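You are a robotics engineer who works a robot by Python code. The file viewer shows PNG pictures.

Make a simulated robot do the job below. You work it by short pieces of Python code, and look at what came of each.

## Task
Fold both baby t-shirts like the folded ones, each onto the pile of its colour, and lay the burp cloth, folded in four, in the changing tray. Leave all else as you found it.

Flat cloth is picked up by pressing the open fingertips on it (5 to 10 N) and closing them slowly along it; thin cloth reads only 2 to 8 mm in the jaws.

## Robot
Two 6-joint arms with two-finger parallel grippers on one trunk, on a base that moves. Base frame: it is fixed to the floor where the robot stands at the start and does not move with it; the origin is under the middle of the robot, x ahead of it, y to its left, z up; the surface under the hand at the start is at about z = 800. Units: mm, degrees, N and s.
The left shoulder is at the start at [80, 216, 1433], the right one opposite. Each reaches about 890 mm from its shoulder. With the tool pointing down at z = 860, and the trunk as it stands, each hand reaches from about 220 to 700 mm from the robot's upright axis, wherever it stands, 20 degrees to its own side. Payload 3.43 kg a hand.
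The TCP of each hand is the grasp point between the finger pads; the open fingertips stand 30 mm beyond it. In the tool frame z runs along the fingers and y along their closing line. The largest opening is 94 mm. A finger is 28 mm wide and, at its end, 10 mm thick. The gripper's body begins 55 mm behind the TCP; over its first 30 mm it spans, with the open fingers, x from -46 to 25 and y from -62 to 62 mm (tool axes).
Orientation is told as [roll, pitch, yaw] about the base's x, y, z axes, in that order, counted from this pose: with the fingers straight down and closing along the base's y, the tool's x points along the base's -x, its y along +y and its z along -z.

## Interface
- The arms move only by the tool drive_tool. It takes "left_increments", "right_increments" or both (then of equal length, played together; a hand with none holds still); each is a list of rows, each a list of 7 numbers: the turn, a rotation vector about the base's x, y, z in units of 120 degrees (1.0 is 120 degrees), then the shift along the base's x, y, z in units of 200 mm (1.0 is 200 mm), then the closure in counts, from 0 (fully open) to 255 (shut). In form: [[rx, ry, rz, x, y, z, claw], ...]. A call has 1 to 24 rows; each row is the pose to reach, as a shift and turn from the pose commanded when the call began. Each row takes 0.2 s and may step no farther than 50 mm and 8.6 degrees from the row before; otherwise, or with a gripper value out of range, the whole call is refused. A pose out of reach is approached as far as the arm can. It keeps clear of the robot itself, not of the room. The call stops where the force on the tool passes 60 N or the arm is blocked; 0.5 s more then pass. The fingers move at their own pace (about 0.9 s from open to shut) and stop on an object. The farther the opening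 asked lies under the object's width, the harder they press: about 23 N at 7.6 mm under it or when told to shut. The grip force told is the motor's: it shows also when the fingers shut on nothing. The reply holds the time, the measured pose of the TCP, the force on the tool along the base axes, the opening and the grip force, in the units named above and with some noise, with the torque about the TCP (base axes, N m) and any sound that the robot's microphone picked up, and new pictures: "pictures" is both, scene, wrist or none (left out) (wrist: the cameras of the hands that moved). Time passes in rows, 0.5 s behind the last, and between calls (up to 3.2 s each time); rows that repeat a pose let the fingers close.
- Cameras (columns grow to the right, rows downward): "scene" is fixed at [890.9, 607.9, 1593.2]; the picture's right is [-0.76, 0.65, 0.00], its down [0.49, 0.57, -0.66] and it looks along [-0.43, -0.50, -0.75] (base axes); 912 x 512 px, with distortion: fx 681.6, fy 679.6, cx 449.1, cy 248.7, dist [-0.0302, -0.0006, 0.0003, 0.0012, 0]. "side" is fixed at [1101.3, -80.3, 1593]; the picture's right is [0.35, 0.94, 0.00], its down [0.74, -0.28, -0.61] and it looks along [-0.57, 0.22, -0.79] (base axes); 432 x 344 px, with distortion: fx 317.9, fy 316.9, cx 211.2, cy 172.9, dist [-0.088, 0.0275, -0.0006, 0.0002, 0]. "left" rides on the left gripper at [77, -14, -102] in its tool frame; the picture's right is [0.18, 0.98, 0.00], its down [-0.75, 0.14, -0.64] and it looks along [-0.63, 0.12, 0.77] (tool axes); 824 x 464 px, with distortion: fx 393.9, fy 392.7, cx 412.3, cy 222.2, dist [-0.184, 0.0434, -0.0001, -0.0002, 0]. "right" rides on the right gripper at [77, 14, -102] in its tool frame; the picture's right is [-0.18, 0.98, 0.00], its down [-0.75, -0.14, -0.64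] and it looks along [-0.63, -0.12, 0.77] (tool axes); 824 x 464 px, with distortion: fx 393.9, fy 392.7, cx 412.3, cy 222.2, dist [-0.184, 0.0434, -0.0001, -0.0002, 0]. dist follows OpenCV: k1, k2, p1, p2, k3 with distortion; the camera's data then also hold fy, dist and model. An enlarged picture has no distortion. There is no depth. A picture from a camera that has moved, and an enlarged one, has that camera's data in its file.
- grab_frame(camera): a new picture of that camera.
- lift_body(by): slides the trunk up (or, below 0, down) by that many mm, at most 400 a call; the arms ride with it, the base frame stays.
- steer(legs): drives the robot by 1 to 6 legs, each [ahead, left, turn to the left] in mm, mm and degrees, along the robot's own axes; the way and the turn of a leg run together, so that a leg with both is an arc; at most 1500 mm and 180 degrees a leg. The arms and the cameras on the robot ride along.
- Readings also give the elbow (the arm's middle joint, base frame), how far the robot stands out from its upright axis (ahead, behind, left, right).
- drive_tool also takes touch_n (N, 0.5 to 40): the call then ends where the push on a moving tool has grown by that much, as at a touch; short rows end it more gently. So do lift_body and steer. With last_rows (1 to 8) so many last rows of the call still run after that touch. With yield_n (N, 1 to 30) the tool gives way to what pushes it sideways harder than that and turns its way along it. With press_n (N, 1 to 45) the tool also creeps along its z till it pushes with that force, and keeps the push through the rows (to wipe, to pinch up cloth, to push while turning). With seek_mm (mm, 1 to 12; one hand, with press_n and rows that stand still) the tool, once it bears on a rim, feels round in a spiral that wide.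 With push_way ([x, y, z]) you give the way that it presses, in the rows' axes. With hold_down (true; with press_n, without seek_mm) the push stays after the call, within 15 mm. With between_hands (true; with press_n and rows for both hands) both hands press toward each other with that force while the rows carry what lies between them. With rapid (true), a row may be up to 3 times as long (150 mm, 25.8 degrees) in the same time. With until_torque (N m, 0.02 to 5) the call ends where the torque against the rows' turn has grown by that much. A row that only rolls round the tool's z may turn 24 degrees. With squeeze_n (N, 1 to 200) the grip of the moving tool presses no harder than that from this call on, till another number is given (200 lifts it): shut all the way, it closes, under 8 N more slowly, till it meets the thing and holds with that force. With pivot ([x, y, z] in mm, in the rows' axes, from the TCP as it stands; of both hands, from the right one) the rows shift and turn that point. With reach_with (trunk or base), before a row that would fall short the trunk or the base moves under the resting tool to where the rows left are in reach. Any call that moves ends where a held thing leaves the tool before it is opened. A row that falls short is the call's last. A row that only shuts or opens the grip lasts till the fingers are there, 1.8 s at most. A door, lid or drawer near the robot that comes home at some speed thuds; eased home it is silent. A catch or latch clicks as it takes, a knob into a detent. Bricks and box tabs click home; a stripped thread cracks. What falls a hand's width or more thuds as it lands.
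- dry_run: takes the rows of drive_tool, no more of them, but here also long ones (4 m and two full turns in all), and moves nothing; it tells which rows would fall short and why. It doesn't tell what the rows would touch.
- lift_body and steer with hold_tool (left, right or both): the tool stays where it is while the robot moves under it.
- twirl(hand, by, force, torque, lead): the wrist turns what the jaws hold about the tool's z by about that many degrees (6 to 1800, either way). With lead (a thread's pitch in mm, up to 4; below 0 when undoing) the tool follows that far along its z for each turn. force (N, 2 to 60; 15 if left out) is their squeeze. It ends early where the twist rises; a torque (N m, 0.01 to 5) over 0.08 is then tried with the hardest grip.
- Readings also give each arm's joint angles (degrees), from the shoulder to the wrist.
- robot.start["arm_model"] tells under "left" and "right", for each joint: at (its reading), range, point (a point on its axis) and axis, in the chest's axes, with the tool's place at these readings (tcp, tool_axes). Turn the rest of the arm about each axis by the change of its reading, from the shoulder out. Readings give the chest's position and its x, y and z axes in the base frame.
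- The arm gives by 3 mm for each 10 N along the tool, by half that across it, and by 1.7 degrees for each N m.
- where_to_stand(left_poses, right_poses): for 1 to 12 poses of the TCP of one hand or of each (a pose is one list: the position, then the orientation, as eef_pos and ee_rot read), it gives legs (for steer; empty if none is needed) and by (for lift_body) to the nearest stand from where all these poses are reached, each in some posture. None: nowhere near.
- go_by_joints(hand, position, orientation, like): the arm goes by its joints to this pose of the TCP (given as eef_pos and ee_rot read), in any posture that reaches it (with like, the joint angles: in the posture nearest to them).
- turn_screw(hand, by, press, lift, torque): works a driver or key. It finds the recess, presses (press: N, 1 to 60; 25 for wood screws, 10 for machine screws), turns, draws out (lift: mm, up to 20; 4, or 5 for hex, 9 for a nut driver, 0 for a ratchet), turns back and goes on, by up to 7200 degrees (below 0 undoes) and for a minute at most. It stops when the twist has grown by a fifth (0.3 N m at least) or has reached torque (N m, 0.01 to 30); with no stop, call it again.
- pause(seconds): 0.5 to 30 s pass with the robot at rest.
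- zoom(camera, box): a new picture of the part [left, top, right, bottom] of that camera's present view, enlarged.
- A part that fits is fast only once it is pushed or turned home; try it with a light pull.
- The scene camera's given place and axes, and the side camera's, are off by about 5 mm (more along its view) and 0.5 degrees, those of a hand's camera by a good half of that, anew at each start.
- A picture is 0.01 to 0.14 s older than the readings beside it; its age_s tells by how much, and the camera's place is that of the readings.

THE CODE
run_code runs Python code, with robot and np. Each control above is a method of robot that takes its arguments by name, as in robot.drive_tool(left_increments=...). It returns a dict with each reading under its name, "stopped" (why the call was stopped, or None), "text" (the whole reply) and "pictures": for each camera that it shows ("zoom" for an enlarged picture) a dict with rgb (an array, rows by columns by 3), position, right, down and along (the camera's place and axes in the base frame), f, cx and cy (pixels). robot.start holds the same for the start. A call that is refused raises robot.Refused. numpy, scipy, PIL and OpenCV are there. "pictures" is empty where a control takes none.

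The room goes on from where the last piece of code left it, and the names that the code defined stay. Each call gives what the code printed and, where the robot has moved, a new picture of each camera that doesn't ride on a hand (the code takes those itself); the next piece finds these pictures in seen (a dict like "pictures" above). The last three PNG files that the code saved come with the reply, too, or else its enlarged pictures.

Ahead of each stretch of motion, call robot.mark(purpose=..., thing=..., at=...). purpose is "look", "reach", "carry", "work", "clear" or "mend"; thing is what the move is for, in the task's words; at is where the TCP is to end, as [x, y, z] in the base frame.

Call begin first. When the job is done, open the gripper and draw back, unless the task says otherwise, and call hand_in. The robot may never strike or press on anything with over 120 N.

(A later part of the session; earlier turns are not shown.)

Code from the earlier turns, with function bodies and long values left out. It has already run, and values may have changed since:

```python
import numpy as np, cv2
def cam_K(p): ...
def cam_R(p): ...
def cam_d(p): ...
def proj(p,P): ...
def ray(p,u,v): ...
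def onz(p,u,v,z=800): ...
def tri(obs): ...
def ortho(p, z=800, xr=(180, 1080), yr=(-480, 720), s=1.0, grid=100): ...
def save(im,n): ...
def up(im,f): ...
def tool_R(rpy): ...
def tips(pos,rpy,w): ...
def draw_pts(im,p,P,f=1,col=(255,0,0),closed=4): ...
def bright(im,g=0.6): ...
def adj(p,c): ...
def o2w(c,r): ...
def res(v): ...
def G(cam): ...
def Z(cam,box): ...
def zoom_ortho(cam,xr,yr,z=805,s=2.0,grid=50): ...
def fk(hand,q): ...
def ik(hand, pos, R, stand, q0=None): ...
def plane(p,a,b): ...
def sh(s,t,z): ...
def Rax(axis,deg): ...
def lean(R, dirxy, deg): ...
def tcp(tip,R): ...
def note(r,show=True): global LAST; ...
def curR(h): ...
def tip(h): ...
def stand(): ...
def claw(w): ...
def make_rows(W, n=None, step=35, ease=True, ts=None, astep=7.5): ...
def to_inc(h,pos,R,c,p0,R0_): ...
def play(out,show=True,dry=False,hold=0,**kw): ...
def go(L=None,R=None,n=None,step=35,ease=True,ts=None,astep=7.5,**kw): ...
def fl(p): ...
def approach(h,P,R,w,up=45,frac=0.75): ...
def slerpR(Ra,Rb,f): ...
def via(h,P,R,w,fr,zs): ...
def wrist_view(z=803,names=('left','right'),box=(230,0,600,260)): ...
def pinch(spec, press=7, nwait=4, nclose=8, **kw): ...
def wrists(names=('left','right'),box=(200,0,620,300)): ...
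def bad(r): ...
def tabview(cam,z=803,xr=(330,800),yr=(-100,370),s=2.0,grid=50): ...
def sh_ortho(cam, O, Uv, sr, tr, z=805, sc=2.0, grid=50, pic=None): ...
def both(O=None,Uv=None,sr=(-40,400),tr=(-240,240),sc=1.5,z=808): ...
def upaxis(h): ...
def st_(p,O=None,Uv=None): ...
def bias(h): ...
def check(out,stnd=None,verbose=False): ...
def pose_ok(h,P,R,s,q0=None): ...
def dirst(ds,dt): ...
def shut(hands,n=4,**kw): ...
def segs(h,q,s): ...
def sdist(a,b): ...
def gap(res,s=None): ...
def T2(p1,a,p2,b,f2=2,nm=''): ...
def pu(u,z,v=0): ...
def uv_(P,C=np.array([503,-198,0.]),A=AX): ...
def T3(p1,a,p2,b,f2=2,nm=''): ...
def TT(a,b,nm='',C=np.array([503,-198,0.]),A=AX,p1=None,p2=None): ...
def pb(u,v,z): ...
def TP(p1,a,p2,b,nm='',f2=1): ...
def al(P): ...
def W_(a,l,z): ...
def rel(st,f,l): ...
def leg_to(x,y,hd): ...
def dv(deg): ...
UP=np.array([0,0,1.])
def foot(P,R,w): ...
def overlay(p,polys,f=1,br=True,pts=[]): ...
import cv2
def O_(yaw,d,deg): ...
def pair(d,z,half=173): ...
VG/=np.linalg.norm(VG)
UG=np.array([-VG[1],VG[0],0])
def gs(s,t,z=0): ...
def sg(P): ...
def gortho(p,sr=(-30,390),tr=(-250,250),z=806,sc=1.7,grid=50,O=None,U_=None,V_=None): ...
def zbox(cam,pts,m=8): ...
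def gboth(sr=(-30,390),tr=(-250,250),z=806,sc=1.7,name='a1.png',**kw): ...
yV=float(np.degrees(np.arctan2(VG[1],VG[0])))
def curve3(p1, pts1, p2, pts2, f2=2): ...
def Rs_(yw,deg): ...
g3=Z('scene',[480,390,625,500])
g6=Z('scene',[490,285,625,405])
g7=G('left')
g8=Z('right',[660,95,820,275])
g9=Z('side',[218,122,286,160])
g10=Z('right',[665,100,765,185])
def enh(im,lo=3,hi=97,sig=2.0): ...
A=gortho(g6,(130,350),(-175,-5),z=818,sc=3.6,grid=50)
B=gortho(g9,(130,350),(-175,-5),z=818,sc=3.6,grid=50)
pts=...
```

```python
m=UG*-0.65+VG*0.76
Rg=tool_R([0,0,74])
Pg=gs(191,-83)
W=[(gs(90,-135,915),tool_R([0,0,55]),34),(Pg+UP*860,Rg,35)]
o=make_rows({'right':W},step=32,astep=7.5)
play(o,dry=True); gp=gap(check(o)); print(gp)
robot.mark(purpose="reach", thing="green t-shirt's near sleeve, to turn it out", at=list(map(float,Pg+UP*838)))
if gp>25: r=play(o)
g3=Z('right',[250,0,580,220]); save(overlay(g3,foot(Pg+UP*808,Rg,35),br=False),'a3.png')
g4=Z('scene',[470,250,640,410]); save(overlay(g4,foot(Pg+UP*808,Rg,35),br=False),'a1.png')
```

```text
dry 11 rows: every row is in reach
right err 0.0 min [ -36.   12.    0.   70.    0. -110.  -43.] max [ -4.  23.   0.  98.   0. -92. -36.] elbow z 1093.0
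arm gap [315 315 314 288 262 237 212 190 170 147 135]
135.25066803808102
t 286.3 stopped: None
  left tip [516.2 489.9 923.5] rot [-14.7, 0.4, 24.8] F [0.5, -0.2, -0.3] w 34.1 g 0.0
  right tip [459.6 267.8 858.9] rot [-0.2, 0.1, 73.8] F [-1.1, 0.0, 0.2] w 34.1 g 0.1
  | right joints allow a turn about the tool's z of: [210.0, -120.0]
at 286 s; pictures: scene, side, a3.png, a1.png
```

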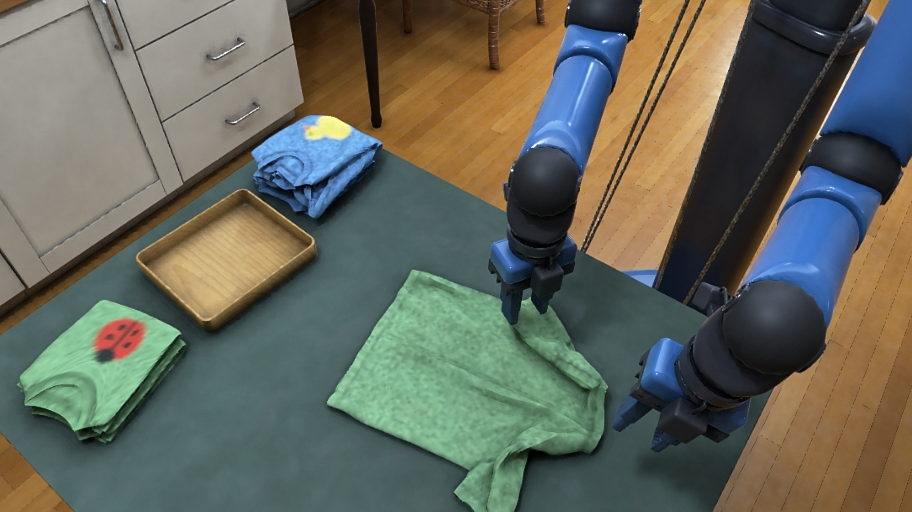

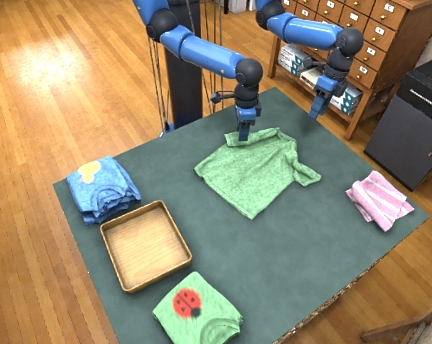

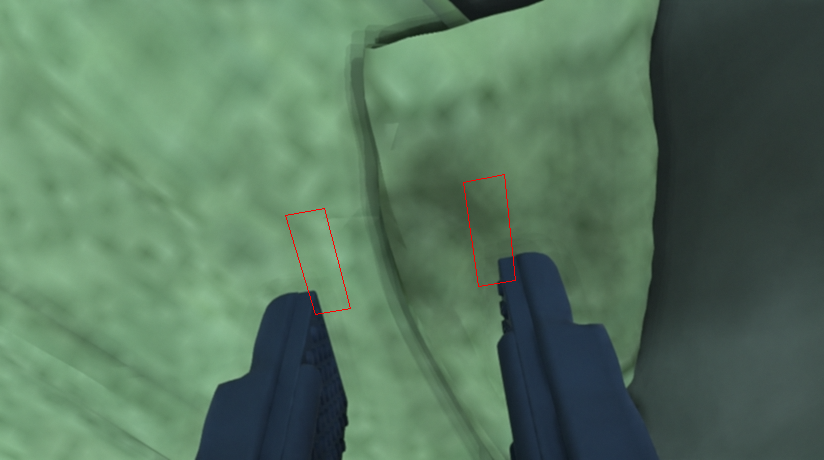

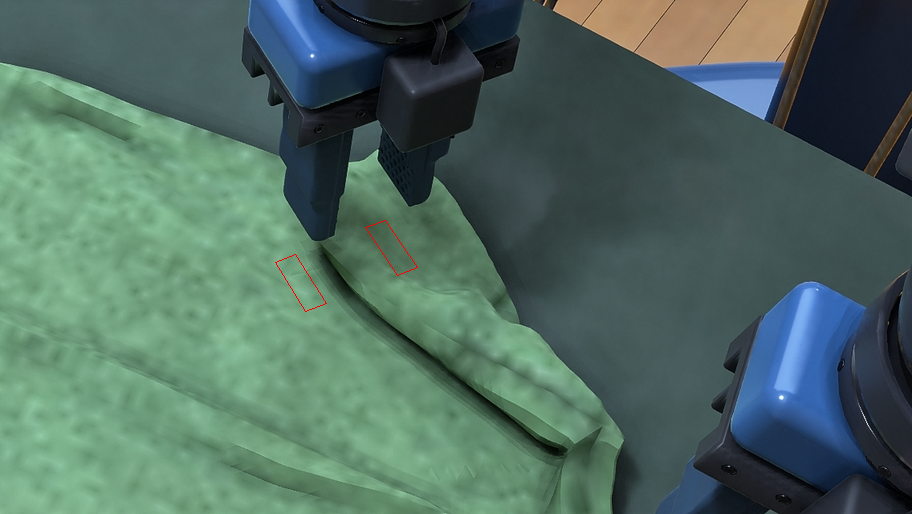

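```python
r=go(R=[(Pg-m*2+UP*807.5,Rg,35)],step=16)
t0=tip('right')
o=make_rows({'right':[(t0-m*12,None,0)]},n=6,ease=False)
r=play(o,hold=2)
g3=Z('right',[250,0,580,220]); save(g3['rgb'],'a3.png')
g4=Z('scene',[470,250,640,410]); save(g4['rgb'],'a1.png')
```

```text
t 287.8 stopped: None
  left tip [515.4 488.8 923.5] rot [-14.7, 0.5, 24.8] F [0.0, 0.9, -0.2] w 34.1 g 0.0
  right tip [455.6 268.  805.9] rot [0.2, 0.0, 74.1] F [-0.5, 1.1, 0.3] w 34.1 g 0.3
  | right joints allow a turn about the tool's z of: [210.0, -120.0]
t 289.6 stopped: None
  left tip [515.3 488.8 923.5] rot [-14.7, 0.5, 24.8] F [0.5, -0.2, -0.2] w 34.1 g 0.0
  right tip [443.7 271.6 807.5] rot [0.2, 0.0, 74.1] F [0.2, 0.7, 1.0] w 4.8 g 3.6
  | right joints allow a turn about the tool's z of: [210.0, -130.0]
at 290 s; pictures: scene, side, a3.png, a1.png
```

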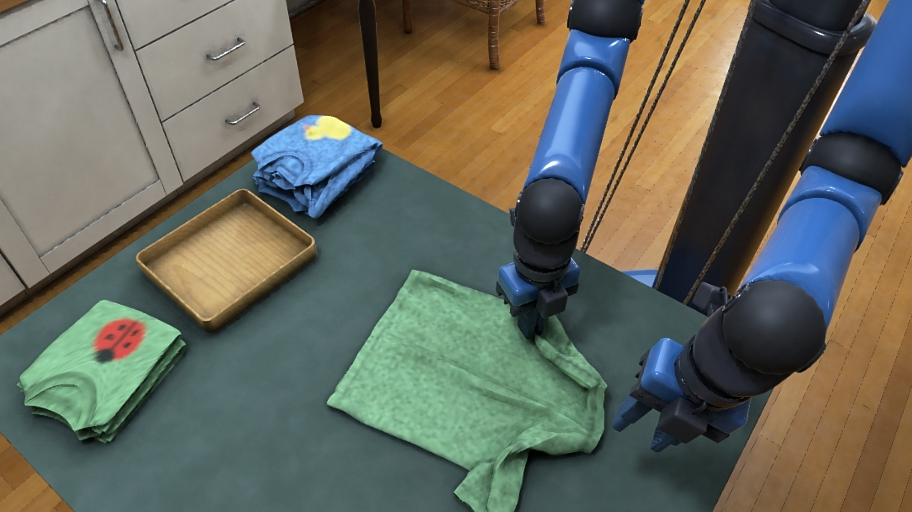

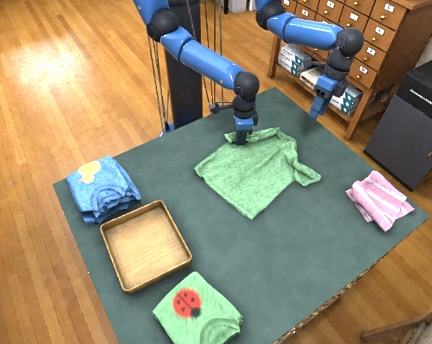

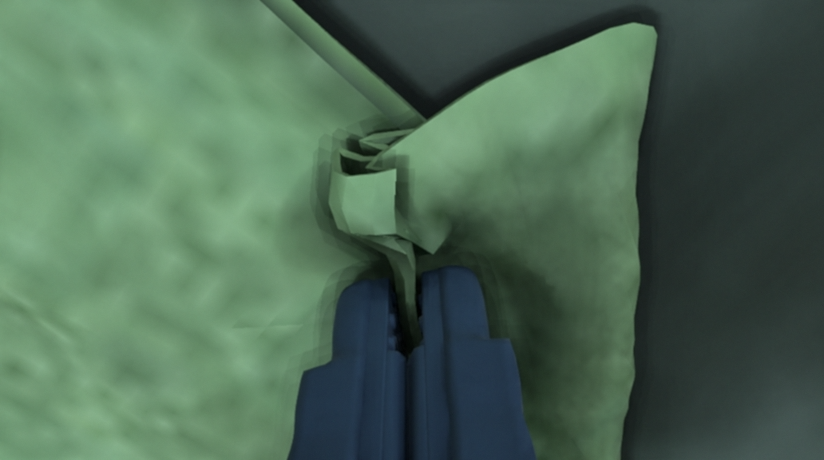

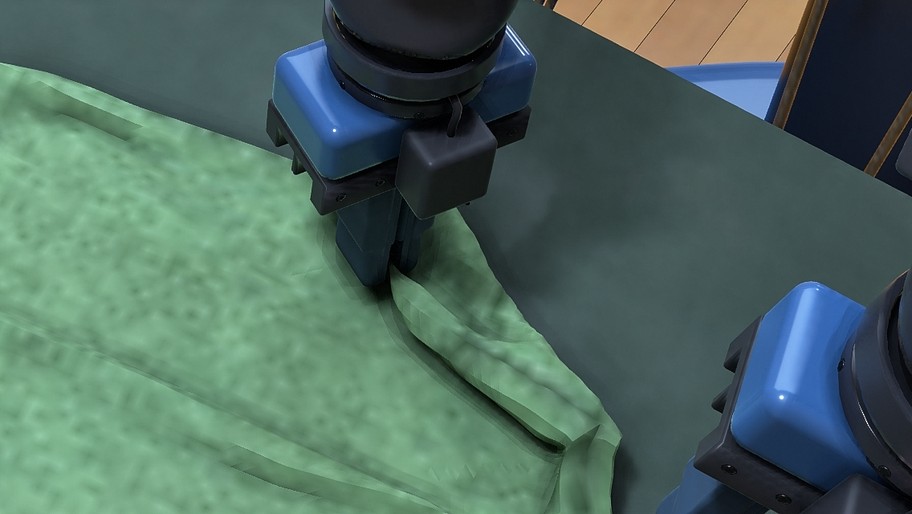

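```python
print(sg(tip('right')))
def Rr_(yw,deg): return lean(tool_R([0,0,yw]),dv(30)[:2],deg)
W=[(gs(205,-102,832),Rr_(73,2),None),(gs(220,-122,852),Rr_(69,8),None)]
robot.mark(purpose="work", thing="turn the green t-shirt's near sleeve out flat", at=list(map(float,gs(253,-170,840))))
r=go(R=W,step=16,astep=5)
g3=Z('right',[180,0,640,260]); save(g3['rgb'],'a3.png')
g4=Z('scene',[470,250,640,410]); save(g4['rgb'],'a1.png')
g5=Z('side',[205,100,305,175]); save(up(g5['rgb'],2),'a2.png')
```

```text
[201. -95. 808.]
t 291.1 stopped: None
  left tip [515.1 488.7 923.8] rot [-14.8, 0.4, 24.8] F [-0.4, 0.3, 0.1] w 34.1 g 0.0
  right tip [411.1 276.6 850.5] rot [-5.2, -6.3, 69.1] F [-0.6, 0.7, -0.9] w 4.3 g 2.7
  | right joints allow a turn about the tool's z of: [200.0, -130.0]
at 291 s; pictures: scene, side, a3.png, a1.png, a2.png
```

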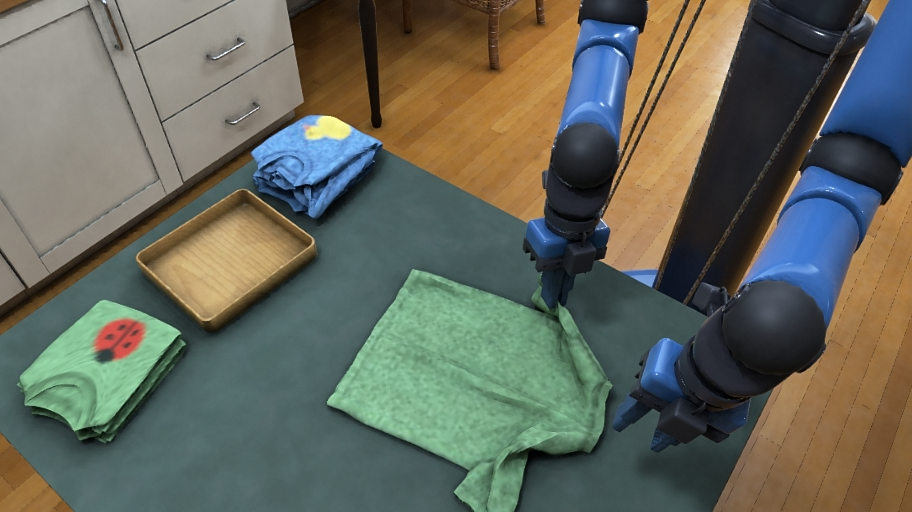

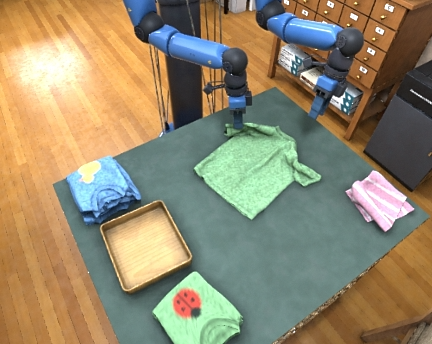

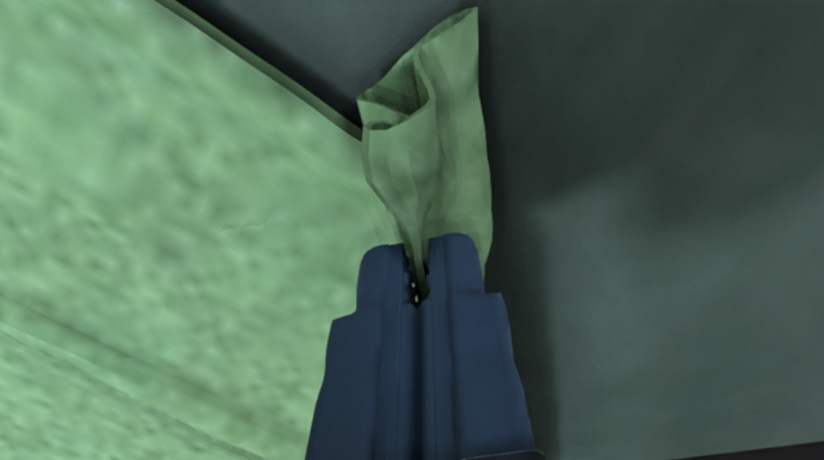

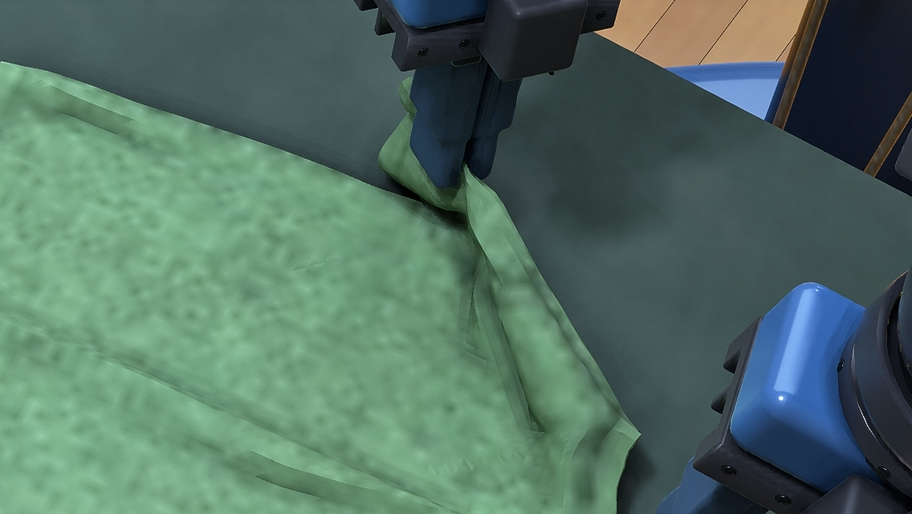

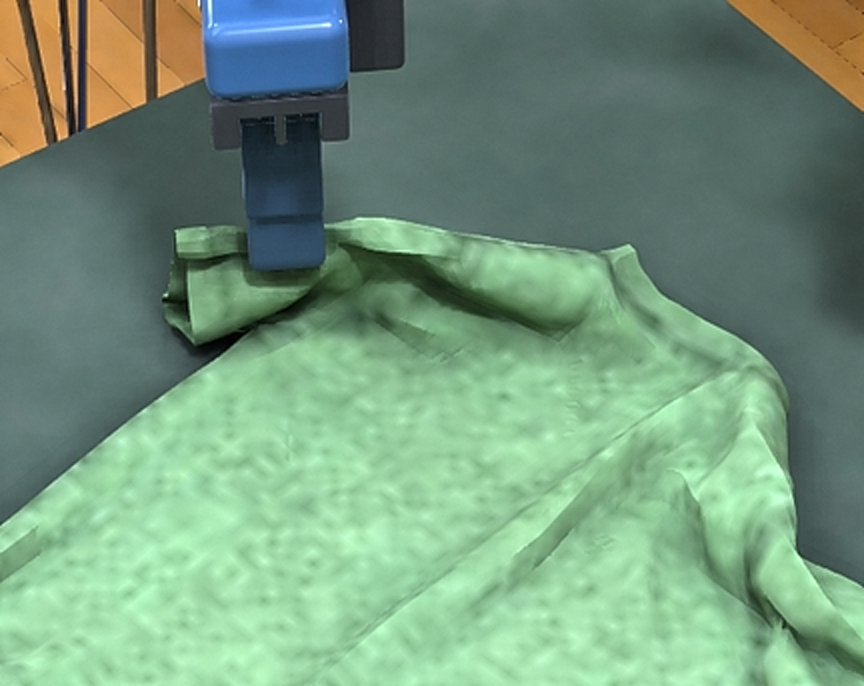

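```python
W=[(gs(240,-148,846),Rr_(62,18),None),(gs(255,-168,818),Rr_(56,27),None)]
o=make_rows({'right':W},step=16,astep=5)
play(o,dry=True); gp=gap(check(o)); print(gp)
if gp>25: r=play(o)
g3=Z('right',[180,0,640,260]); save(g3['rgb'],'a3.png')
g4=Z('scene',[490,240,660,420]); save(g4['rgb'],'a1.png')
g5=Z('side',[205,95,305,170]); save(up(g5['rgb'],2),'a2.png')
```

```text
dry 7 rows: every row is in reach
right err 0.0 min [-49.  -6.   0.  86.  -7. -86. -32.] max [-41.   9.   0.  95.  -1. -62. -10.] elbow z 1076.0
arm gap [150 156 155 152 149 150 151]
149.46921053735707
t 293.3 stopped: None
  left tip [515.4 488.8 923.6] rot [-14.7, 0.5, 24.8] F [-0.4, -0.7, -0.9] w 34.1 g 0.1
  right tip [355.1 290.5 818.9] rot [-12.2, -24.1, 58.7] F [-0.8, 0.1, 0.7] w 4.3 g 3.0
  | right joints allow a turn about the tool's z of: [180.0, -160.0]
at 293 s; pictures: scene, side, a3.png, a1.png, a2.png
```

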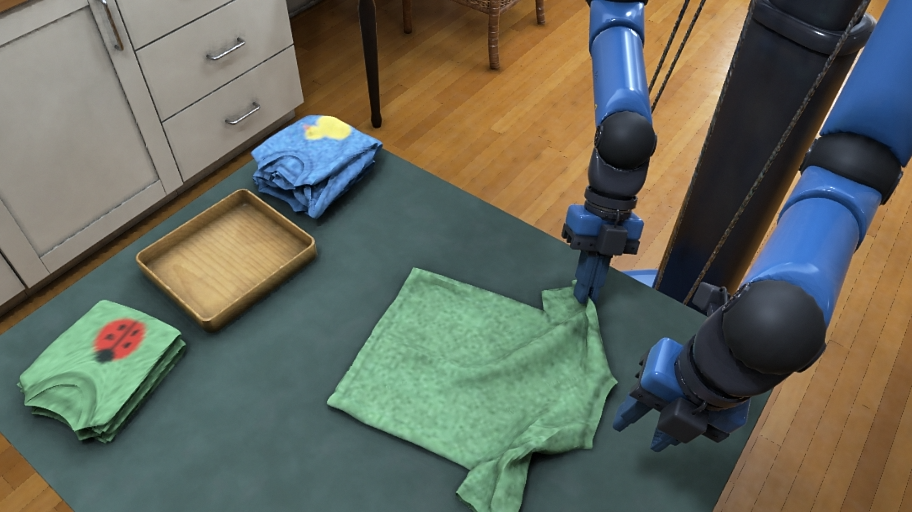

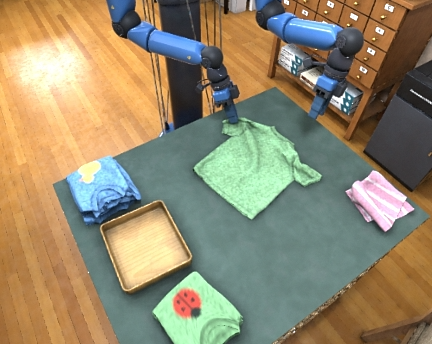

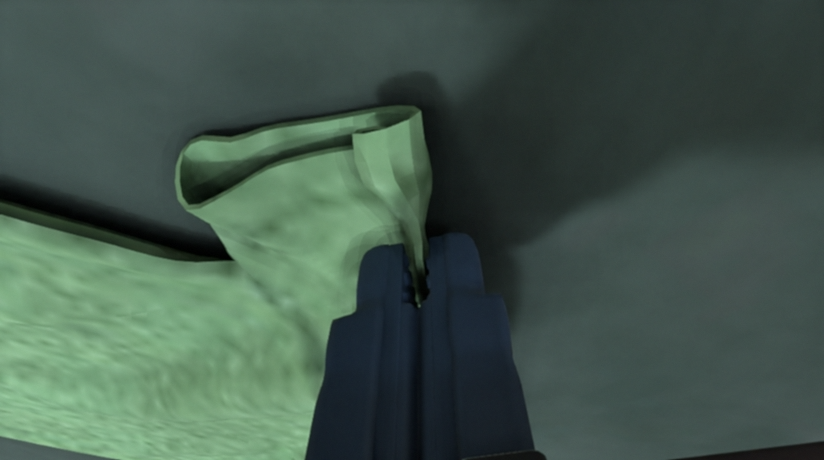

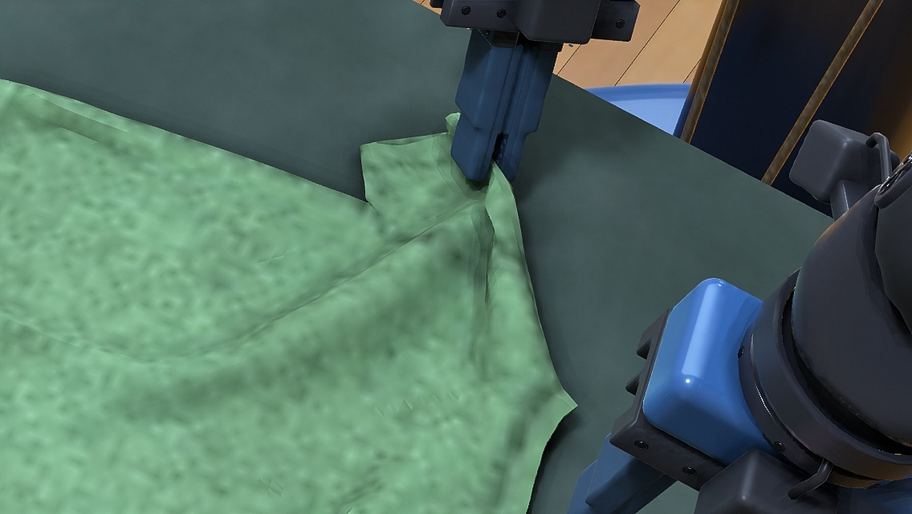

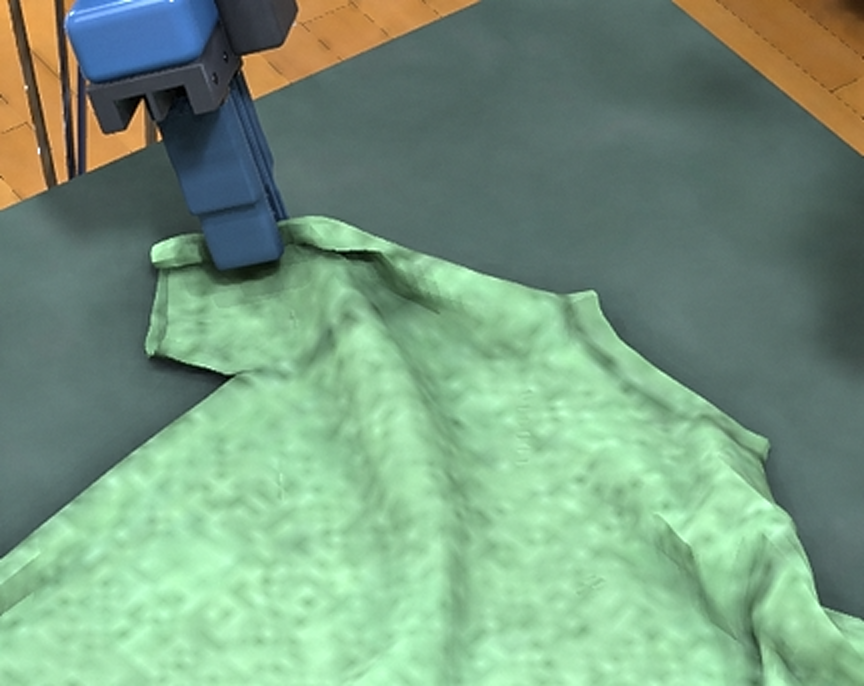

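```python
def Rr2(yw,deg,d): return lean(tool_R([0,0,yw]),dv(d)[:2],deg)
W=[(gs(256,-168,817),Rr2(56,27,34),18),(gs(280,-181,815),Rr2(56,29,55),20),(gs(284,-183,850),Rr2(56,28,60),24),(gs(215,-150,905),Rr2(62,16,50),30),(gs(110,-110,925),Rr2(72,3,40),30)]
o=make_rows({'right':W},n=15,ts=[0.18,0.38,0.52,0.75,1.0],ease=False)
play(o,dry=True); gp=gap(check(o)); print(gp)
robot.mark(purpose="clear", thing="green t-shirt's near sleeve", at=list(map(float,gs(110,-110,955))))
if gp>25: r=play(o)
g1,g2=gboth(z=807)
```

```text
dry 15 rows: every row is in reach
right err 0.0 min [ -48.   -7.    0.   90.   -4. -104.  -51.] max [-25.  16.   0. 104.  10. -59. -12.] elbow z 1076.0
arm gap [158 167 175 173 163 153 151 158 171 180 183 189 197 207 219]
150.6879531126731
t 297.0 stopped: None
  left tip [515.  488.8 923.7] rot [-14.8, 0.4, 24.8] F [-0.1, -1.0, -0.1] w 34.1 g 0.0
  right tip [468.2 181.3 925.5] rot [-1.8, -2.3, 72.0] F [0.2, -0.2, 0.8] w 30.3 g 0.0
  | right joints allow a turn about the tool's z of: [220.0, -120.0]
at 297 s; pictures: scene, side, a1.png
```

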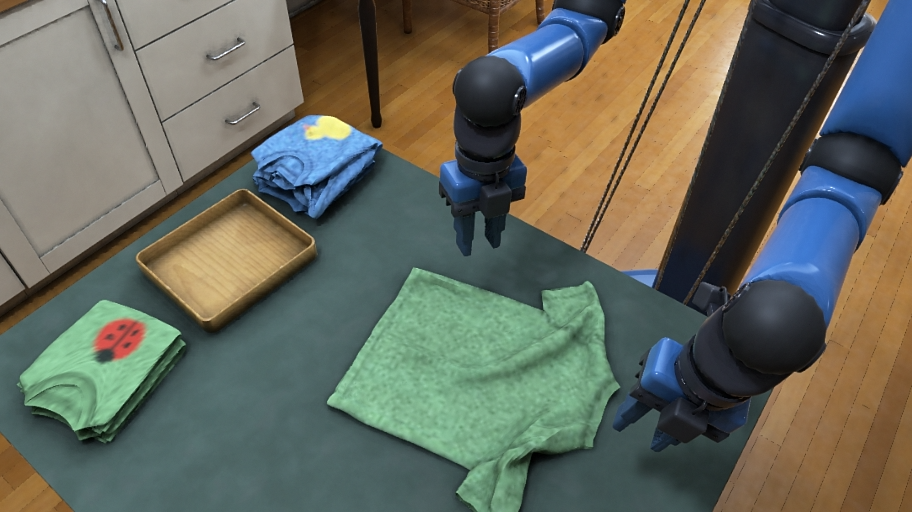

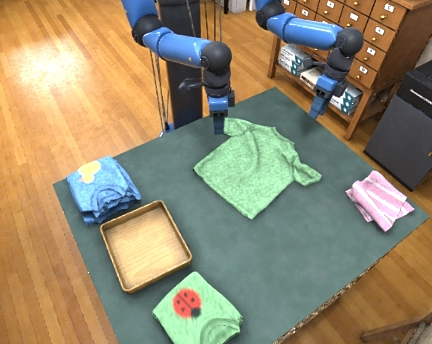

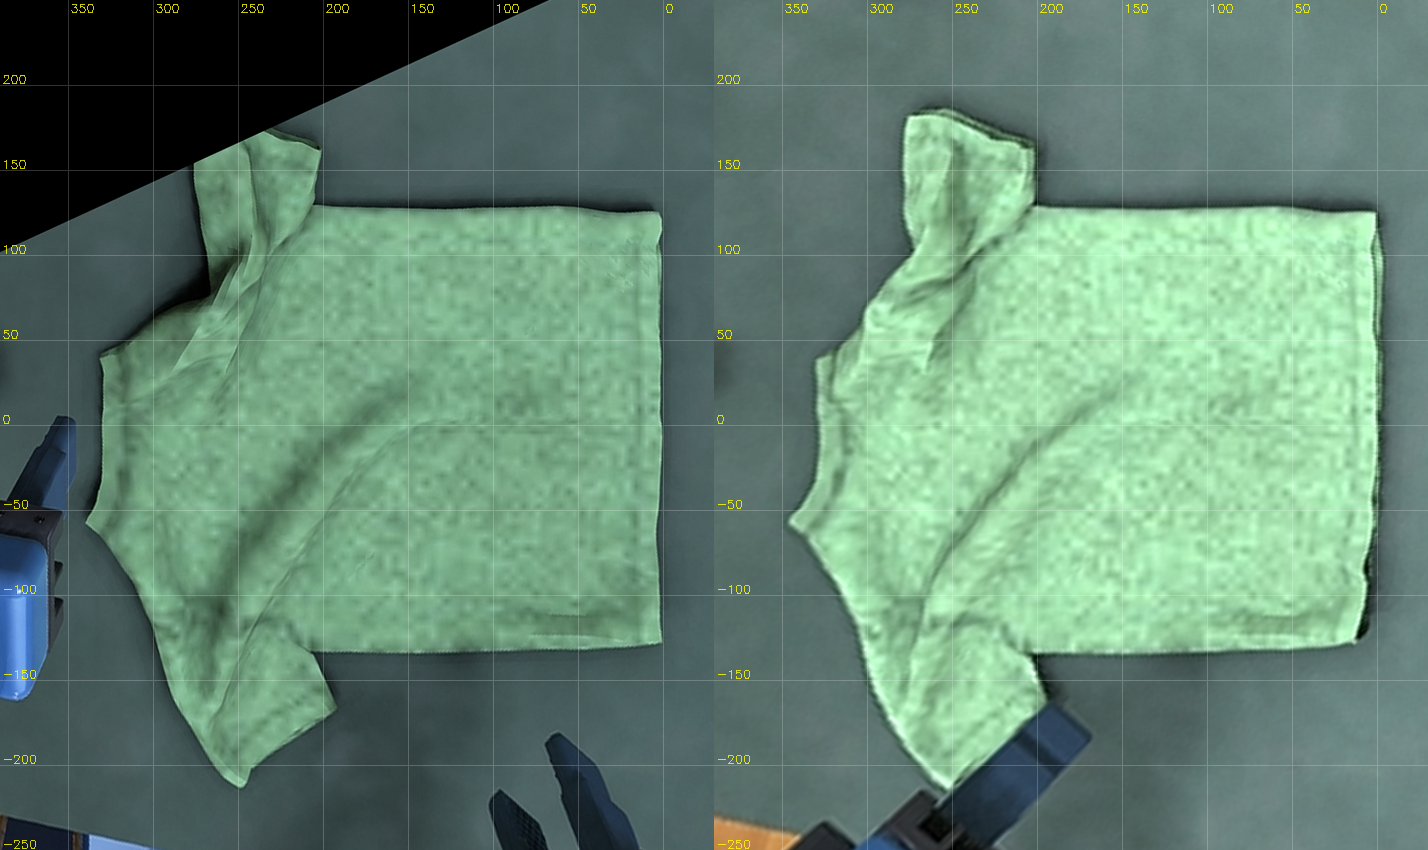

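```python
g5=Z('side',[183,150,233,200]); save(up(g5['rgb'],2),'a2.png')
g4=Z('scene',[370,255,480,340]); save(g4['rgb'],'a1.png')
g3=G('right'); save(g3['rgb'],'a3.png')
```

```text
at 297 s; pictures: a2.png, a1.png, a3.png
```

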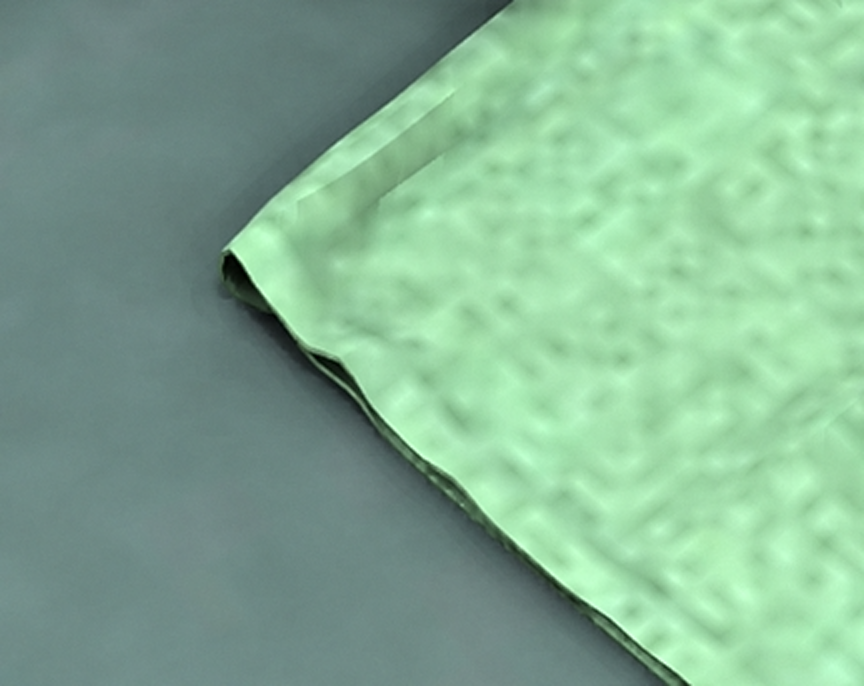

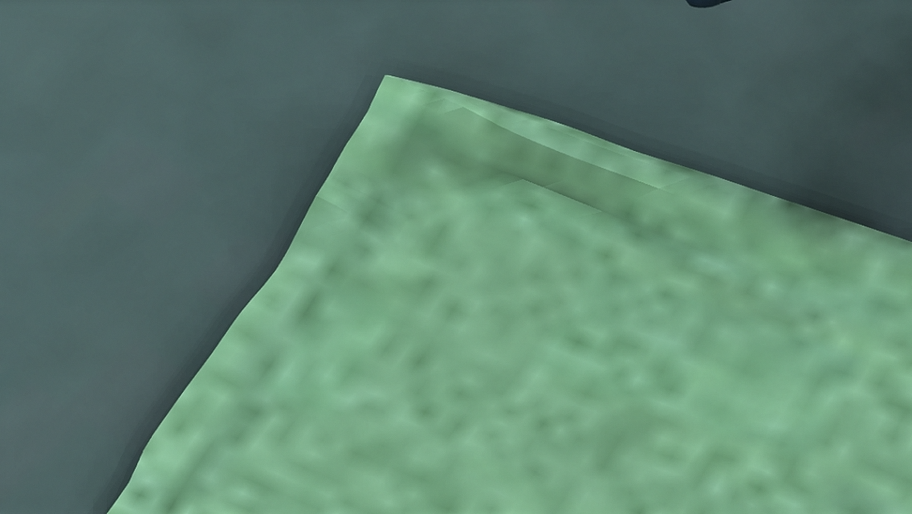

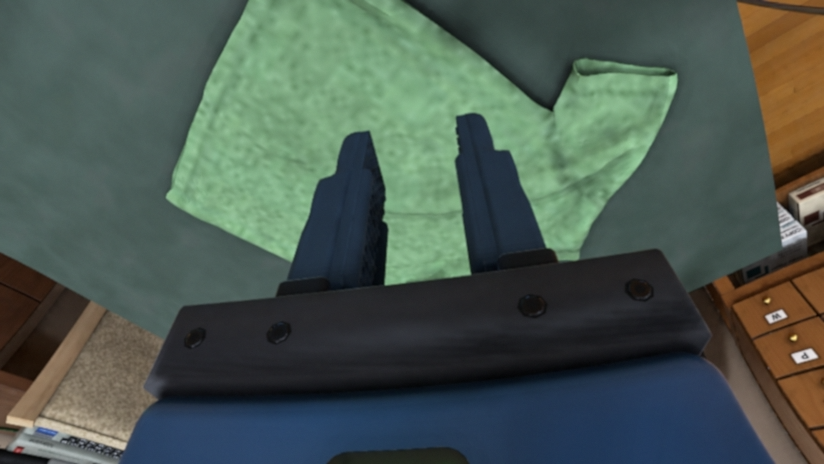

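```python
RLg=tool_R([0,0,yV-90]); RRg=tool_R([0,0,yV+90])
for st in [(135,62,10,1380),(120,75,10,1380),(125,60,12,1390)]:
    print(st,al([st[0],st[1],0]))
    for h,P,R in [('left',gs(244,185,802),RLg),('left',gs(244,75,905),lean(RLg,VG[:2],25)),('left',gs(244,-30,818),lean(RLg,VG[:2],55)),('left',gs(244,-65,825),lean(RLg,VG[:2],50)),
                  ('right',gs(14,118,802),RRg),('right',gs(14,34,815),lean(RRg,VG[:2],55)),('right',gs(14,0,820),lean(RRg,VG[:2],55)),
                  ('left',gs(240,-195,802),RLg),('left',gs(240,-80,905),RLg),('left',gs(240,26,825),lean(RLg,-VG[:2],25)),('right',gs(14,-120,802),RRg),('right',gs(14,-42,815),lean(RRg,-VG[:2],25))]:
        print('  ',h,sg(P),pose_ok(h,P,R,st))
```

```text
(135, 62, 10, 1380) [145.  31.]
   left [244. 185. 802.] (array([  6.,  29.,   0.,  60.,   0., -89., -81.]), 0.0)
   left [244.  75. 905.] (array([ -1.,  -3.,   0., 119.,  -6., -91., -76.]), 0.0)
   left [244. -30. 818.] (array([-23., -33.,   0., 111., -50., -41., -24.]), 0.0)
   left [244. -65. 825.] (array([-30., -37.,   0., 117., -45., -49., -25.]), 0.0)
   right [ 14. 118. 802.] (array([-25.,  40.,   0.,  40.,   0., -80., -80.]), 0.0)
   right [ 14.  34. 815.] (array([-35.,  -8.,   0.,  92., -29., -35., -53.]), 0.0)
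   right [ 14.   0. 820.] (array([-37., -13.,   0.,  98., -32., -37., -50.]), 0.0)
   left [ 240. -195.  802.] (array([-18., -31.,   0., 125.,   0., -94., -57.]), 0.0)
   left [240. -80. 905.] (array([  -5.,  -13.,    0.,  130.,    0., -115.,  -71.]), 11.5)
   left [240.  26. 825.] (array([   4.,   17.,    0.,   77.,    5., -115.,  -78.]), 19.2)
   right [  14. -120.  802.] (array([ -33.,   -3.,    0.,  103.,    0., -100.,  -72.]), 0.0)
   right [ 14. -42. 815.] (array([ -26.,   26.,    0.,   63.,    5., -113.,  -77.]), 0.0)
(120, 75, 10, 1380) [133.  47.]
   left [244. 185. 802.] (array([  4.,  31.,   0.,  56.,   0., -87., -79.]), 0.0)
   left [244.  75. 905.] (array([ -3.,  -1.,   0., 117.,  -7., -91., -74.]), 0.0)
   left [244. -30. 818.] (array([-26., -30.,   0., 109., -50., -45., -23.]), 0.0)
   left [244. -65. 825.] (array([-33., -34.,   0., 115., -45., -53., -24.]), 0.0)
   right [ 14. 118. 802.] (array([-23.,  42.,   0.,  37.,   0., -79., -81.]), 0.0)
   right [ 14.  34. 815.] (array([-31.,  -7.,   0.,  92., -25., -33., -59.]), 0.0)
   right [ 14.   0. 820.] (array([-33., -13.,   0.,  98., -27., -35., -56.]), 0.0)
   left [ 240. -195.  802.] (array([-22., -29.,   0., 124.,   0., -95., -54.]), 0.0)
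   left [240. -80. 905.] (array([  -7.,  -10.,    0.,  128.,    0., -115.,  -68.]), 12.2)
   left [240.  26. 825.] (array([   2.,   19.,    0.,   74.,    6., -115.,  -75.]), 14.5)
   right [  14. -120.  802.] (array([ -29.,   -3.,    0.,  103.,    0., -100.,  -76.]), 0.0)
   right [ 14. -42. 815.] (array([ -24.,   27.,    0.,   61.,    4., -113.,  -80.]), 0.0)
(125, 60, 12, 1390) [135.  31.]
   left [244. 185. 802.] (array([  3.,  33.,   0.,  51.,   0., -84., -80.]), 0.0)
   left [244.  75. 905.] (array([ -3.,  -1.,   0., 114.,  -7., -89., -76.]), 0.0)
   left [244. -30. 818.] (array([-23., -30.,   0., 107., -49., -40., -26.]), 0.0)
   left [244. -65. 825.] (array([-29., -34.,   0., 114., -44., -47., -28.]), 0.0)
   right [ 14. 118. 802.] (array([-23.,  42.,   0.,  36.,   0., -77., -80.]), 0.0)
   right [ 14.  34. 815.] (array([-32.,  -7.,   0.,  90., -30., -33., -53.]), 0.0)
   right [ 14.   0. 820.] (array([-35., -12.,   0.,  96., -32., -35., -50.]), 0.0)
   left [ 240. -195.  802.] (array([-19., -28.,   0., 122.,   0., -94., -58.]), 0.0)
   left [240. -80. 905.] (array([  -7.,   -9.,    0.,  126.,    0., -115.,  -71.]), 7.0)
   left [240.  26. 825.] (array([   1.,   21.,    0.,   70.,    5., -115.,  -77.]), 5.3)
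   right [  14. -120.  802.] (array([-30.,  -3.,   0., 101.,   0., -99., -73.]), 0.0)
   right [ 14. -42. 815.] (array([ -24.,   27.,    0.,   60.,    5., -111.,  -78.]), 0.0)
at 297 s; pictures: none, as the robot has not moved
```

```python
robot.mark(purpose="reach", thing="green t-shirt's far sleeve and hem corner", at=list(map(float,gs(262,177,833))))
lg=leg_to(125,60,12); print(lg)
r=robot.steer(legs=[lg]); note(r,False); print(stand(), r['stopped'], sg(tip('left')), sg(tip('right')))
PL=gs(262,177); PR=gs(15,121)
RL1=lean(tool_R([0,0,yV-90]),-VG[:2],3); RR1=lean(tool_R([0,0,yV+90]),-VG[:2],3)
o=make_rows({'left':[(PL+UP*908,RL1,34)],'right':[(PR+UP*908,RR1,36)]},step=30,astep=8)
play(o,dry=True); gp=gap(check(o)); print(gp)
```

```text
[140.2863700898785, -188.87595298343007, 17.0]
(119.4, 61.1, 11.7, 1440.2) None [317.  98. 923.] [ 21.   8. 924.]
dry 15 rows: every row is in reach
left err 0.0 min [   5.   14.    0.   62.    0. -104.  -82.] max [ 18.  33.   0.  92.  15. -97.  13.] elbow z 1098.0
right err 0.0 min [ -25.   18.    0.   42.    1. -103.  -80.] max [-23.  43.   0.  88.   1. -89. -53.] elbow z 1106.0
arm gap [223 217 211 205 199 193 188 184 180 176 173 170 167 161 156]
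156.4838238979817
at 299 s; pictures: scene, side
```

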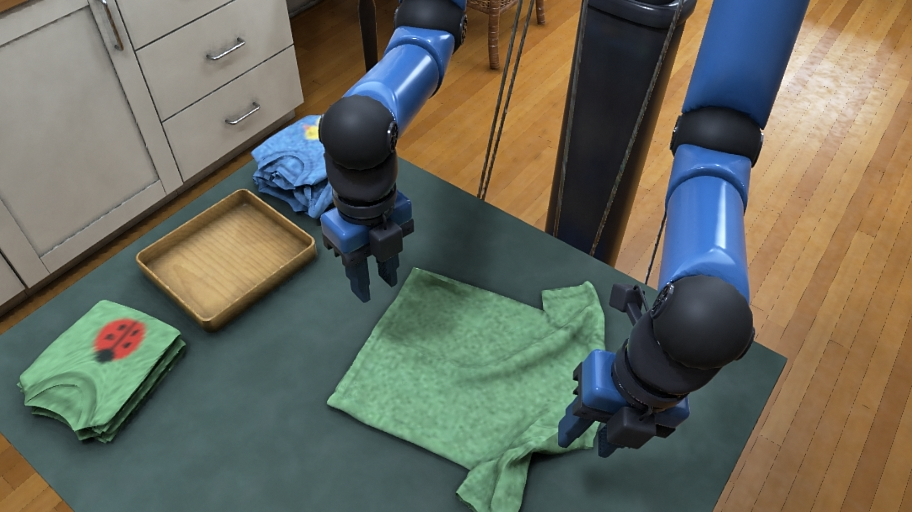

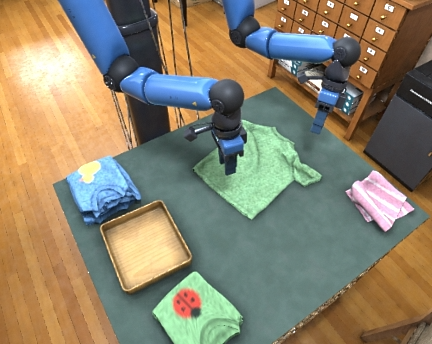

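```python
r=play(o,show=False)
r=robot.lift_body(by=-62); note(r); print(stand())
g3=Z('left',[250,0,580,220]); g4=Z('right',[250,0,580,220])
save(np.vstack([overlay(g3,foot(PL+UP*803,RL1,34),br=False),overlay(g4,foot(PR+UP*803,RR1,36),br=False)]),'a3.png')
```

```text
t 304.8 stopped: None
  left tip [663.2 443.2 846.9] rot [-3.2, -0.1, -65.2] F [0.2, -0.7, 0.1] w 34.1 g 0.1
  right tip [717.6 193.8 846.6] rot [3.1, 0.1, 114.6] F [0.2, -0.3, -1.0] w 36.1 g 0.0
(119.3, 61.3, 11.7, 1377.4)
at 305 s; pictures: scene, side, a3.png
```

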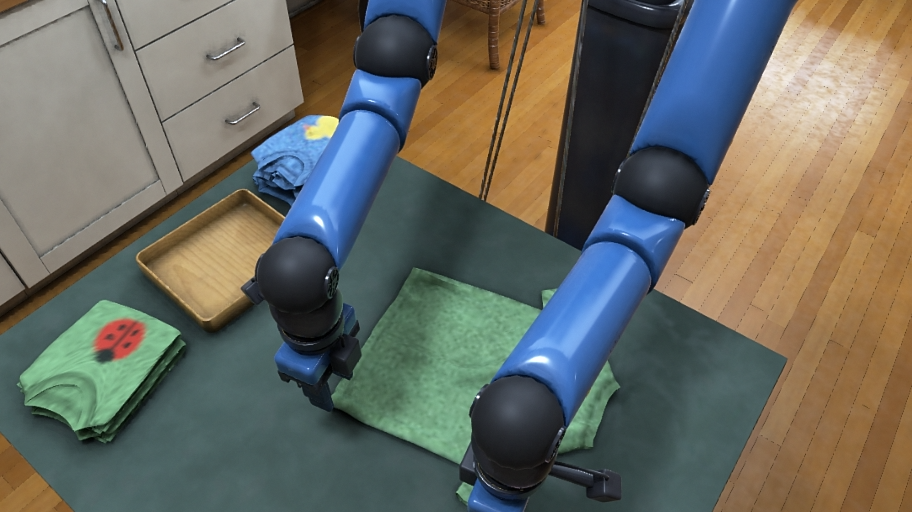

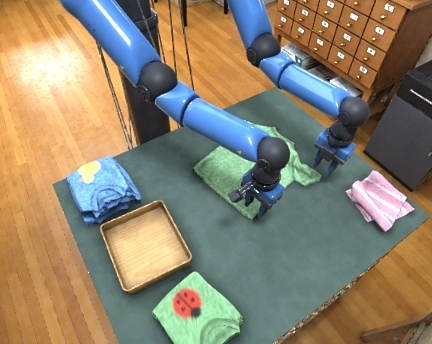

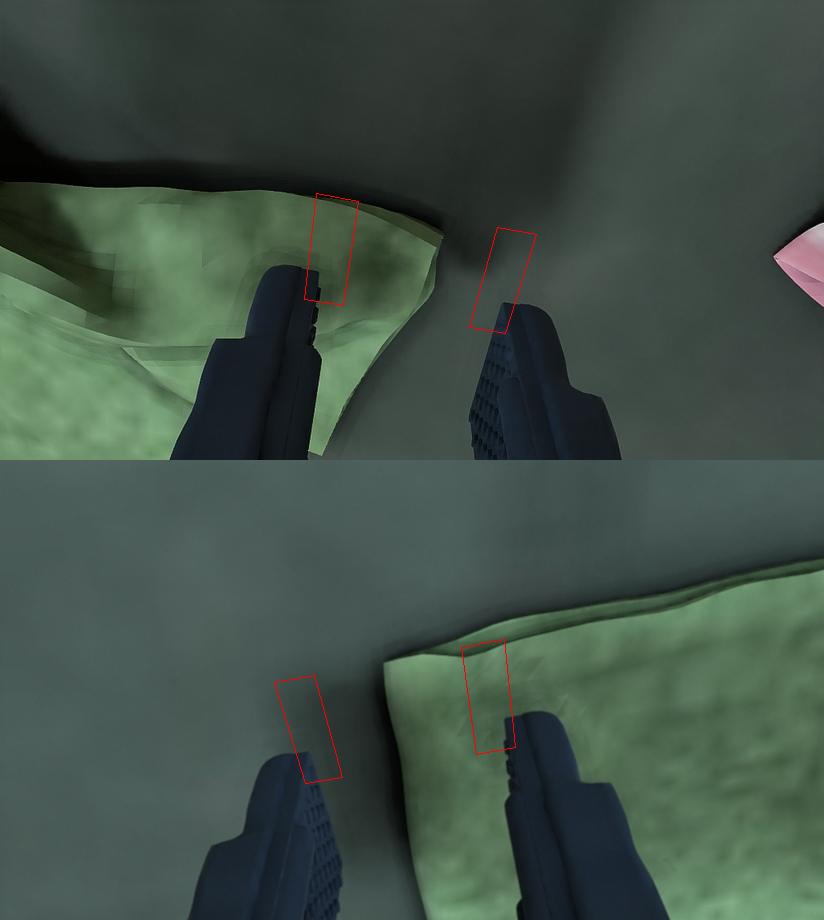

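```python
PL=gs(264,173); PR=gs(17,117)
r=go(L=[(PL+UP*812,RL1,35)],R=[(PR+UP*812,RR1,36)],step=18)
r=pinch({'left':(UP*-7,-VG*14),'right':(UP*-7,-VG*14)},press=7,nwait=5,nclose=7)
print(sg(tip('left')),sg(tip('right')),bias('left'),bias('right'))
g3=Z('left',[250,0,580,220]); g4=Z('right',[250,0,580,220])
save(np.vstack([bright(g3['rgb']),bright(g4['rgb'])]),'a3.png')
```

```text
t 306.0 stopped: None
  left tip [661.6 440.6 812.1] rot [-2.9, 0.1, -65.1] F [0.6, -0.6, 0.8] w 34.1 g 0.0
  right tip [713.3 194.5 811.6] rot [3.1, 0.1, 114.6] F [0.2, -0.5, 0.2] w 36.1 g 0.0
  | left joints allow a turn about the tool's z of: [90.0, -250.0] | right joints allow a turn about the tool's z of: [250.0, -90.0]
t 309.1 stopped: None
  left tip [648.5 435.6 802.2] rot [-2.8, 0.1, -65.1] F [2.6, 1.9, 5.2] w 4.9 g 4.7
  right tip [700.5 189.5 801.6] rot [2.2, 0.1, 114.6] F [1.9, -0.6, 7.9] w 4.5 g 3.6
  | left joints allow a turn about the tool's z of: [90.0, -250.0] | right joints allow a turn about the tool's z of: [250.0, -90.0]
[264. 160. 802.] [ 19. 104. 802.] [2.08 1.52 3.12] [ 1.52 -0.48  4.74]
at 309 s; pictures: scene, side, a3.png
```

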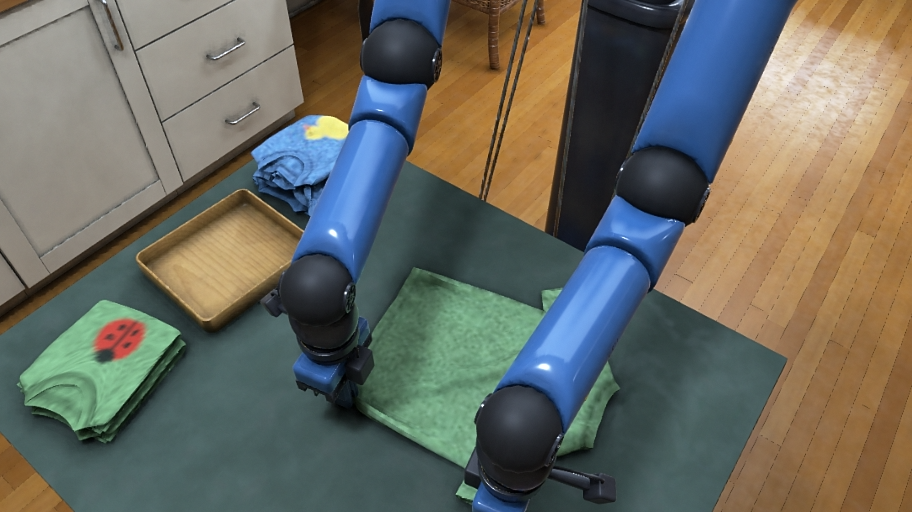

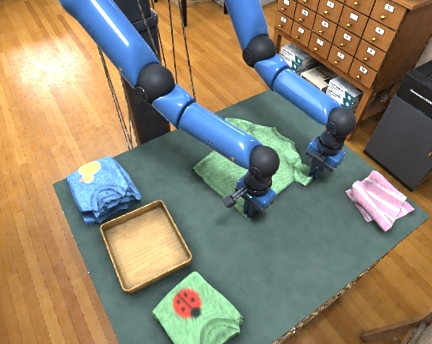

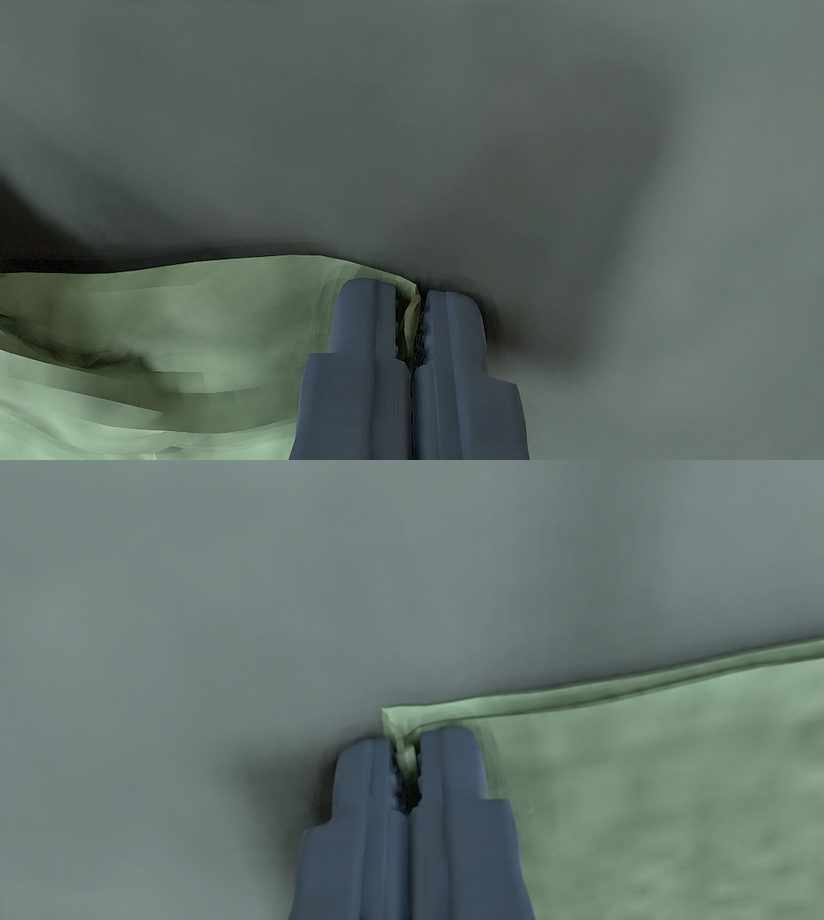

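```python
bl=bias('left')
RL2=tool_R([0,0,yV-90-14])
robot.mark(purpose="work", thing="fold the green t-shirt's far side in", at=list(map(float,gs(244,-50,835))))
r=go(L=[(gs(260,165,812)+bl,RL1,None),(gs(244,184,815)+bl,RL2,None)],step=10,astep=4)
print(sg(tip('left')))
g1,g2=gboth(z=807)
g3=G('left'); save(bright(g3['rgb']),'a3.png')
```

```text
t 310.8 stopped: None
  left tip [681.1 428.  814.3] rot [0.1, 0.2, -79.5] F [-0.4, 0.3, -0.1] w 3.0 g 22.7
  right tip [700.4 189.4 801.6] rot [2.3, 0.2, 114.6] F [1.4, 0.0, 7.9] w 4.4 g 2.9
  | left joints allow a turn about the tool's z of: [70.0, -260.0]
[243. 186. 814.]
at 311 s; pictures: scene, side, a1.png, a3.png
```

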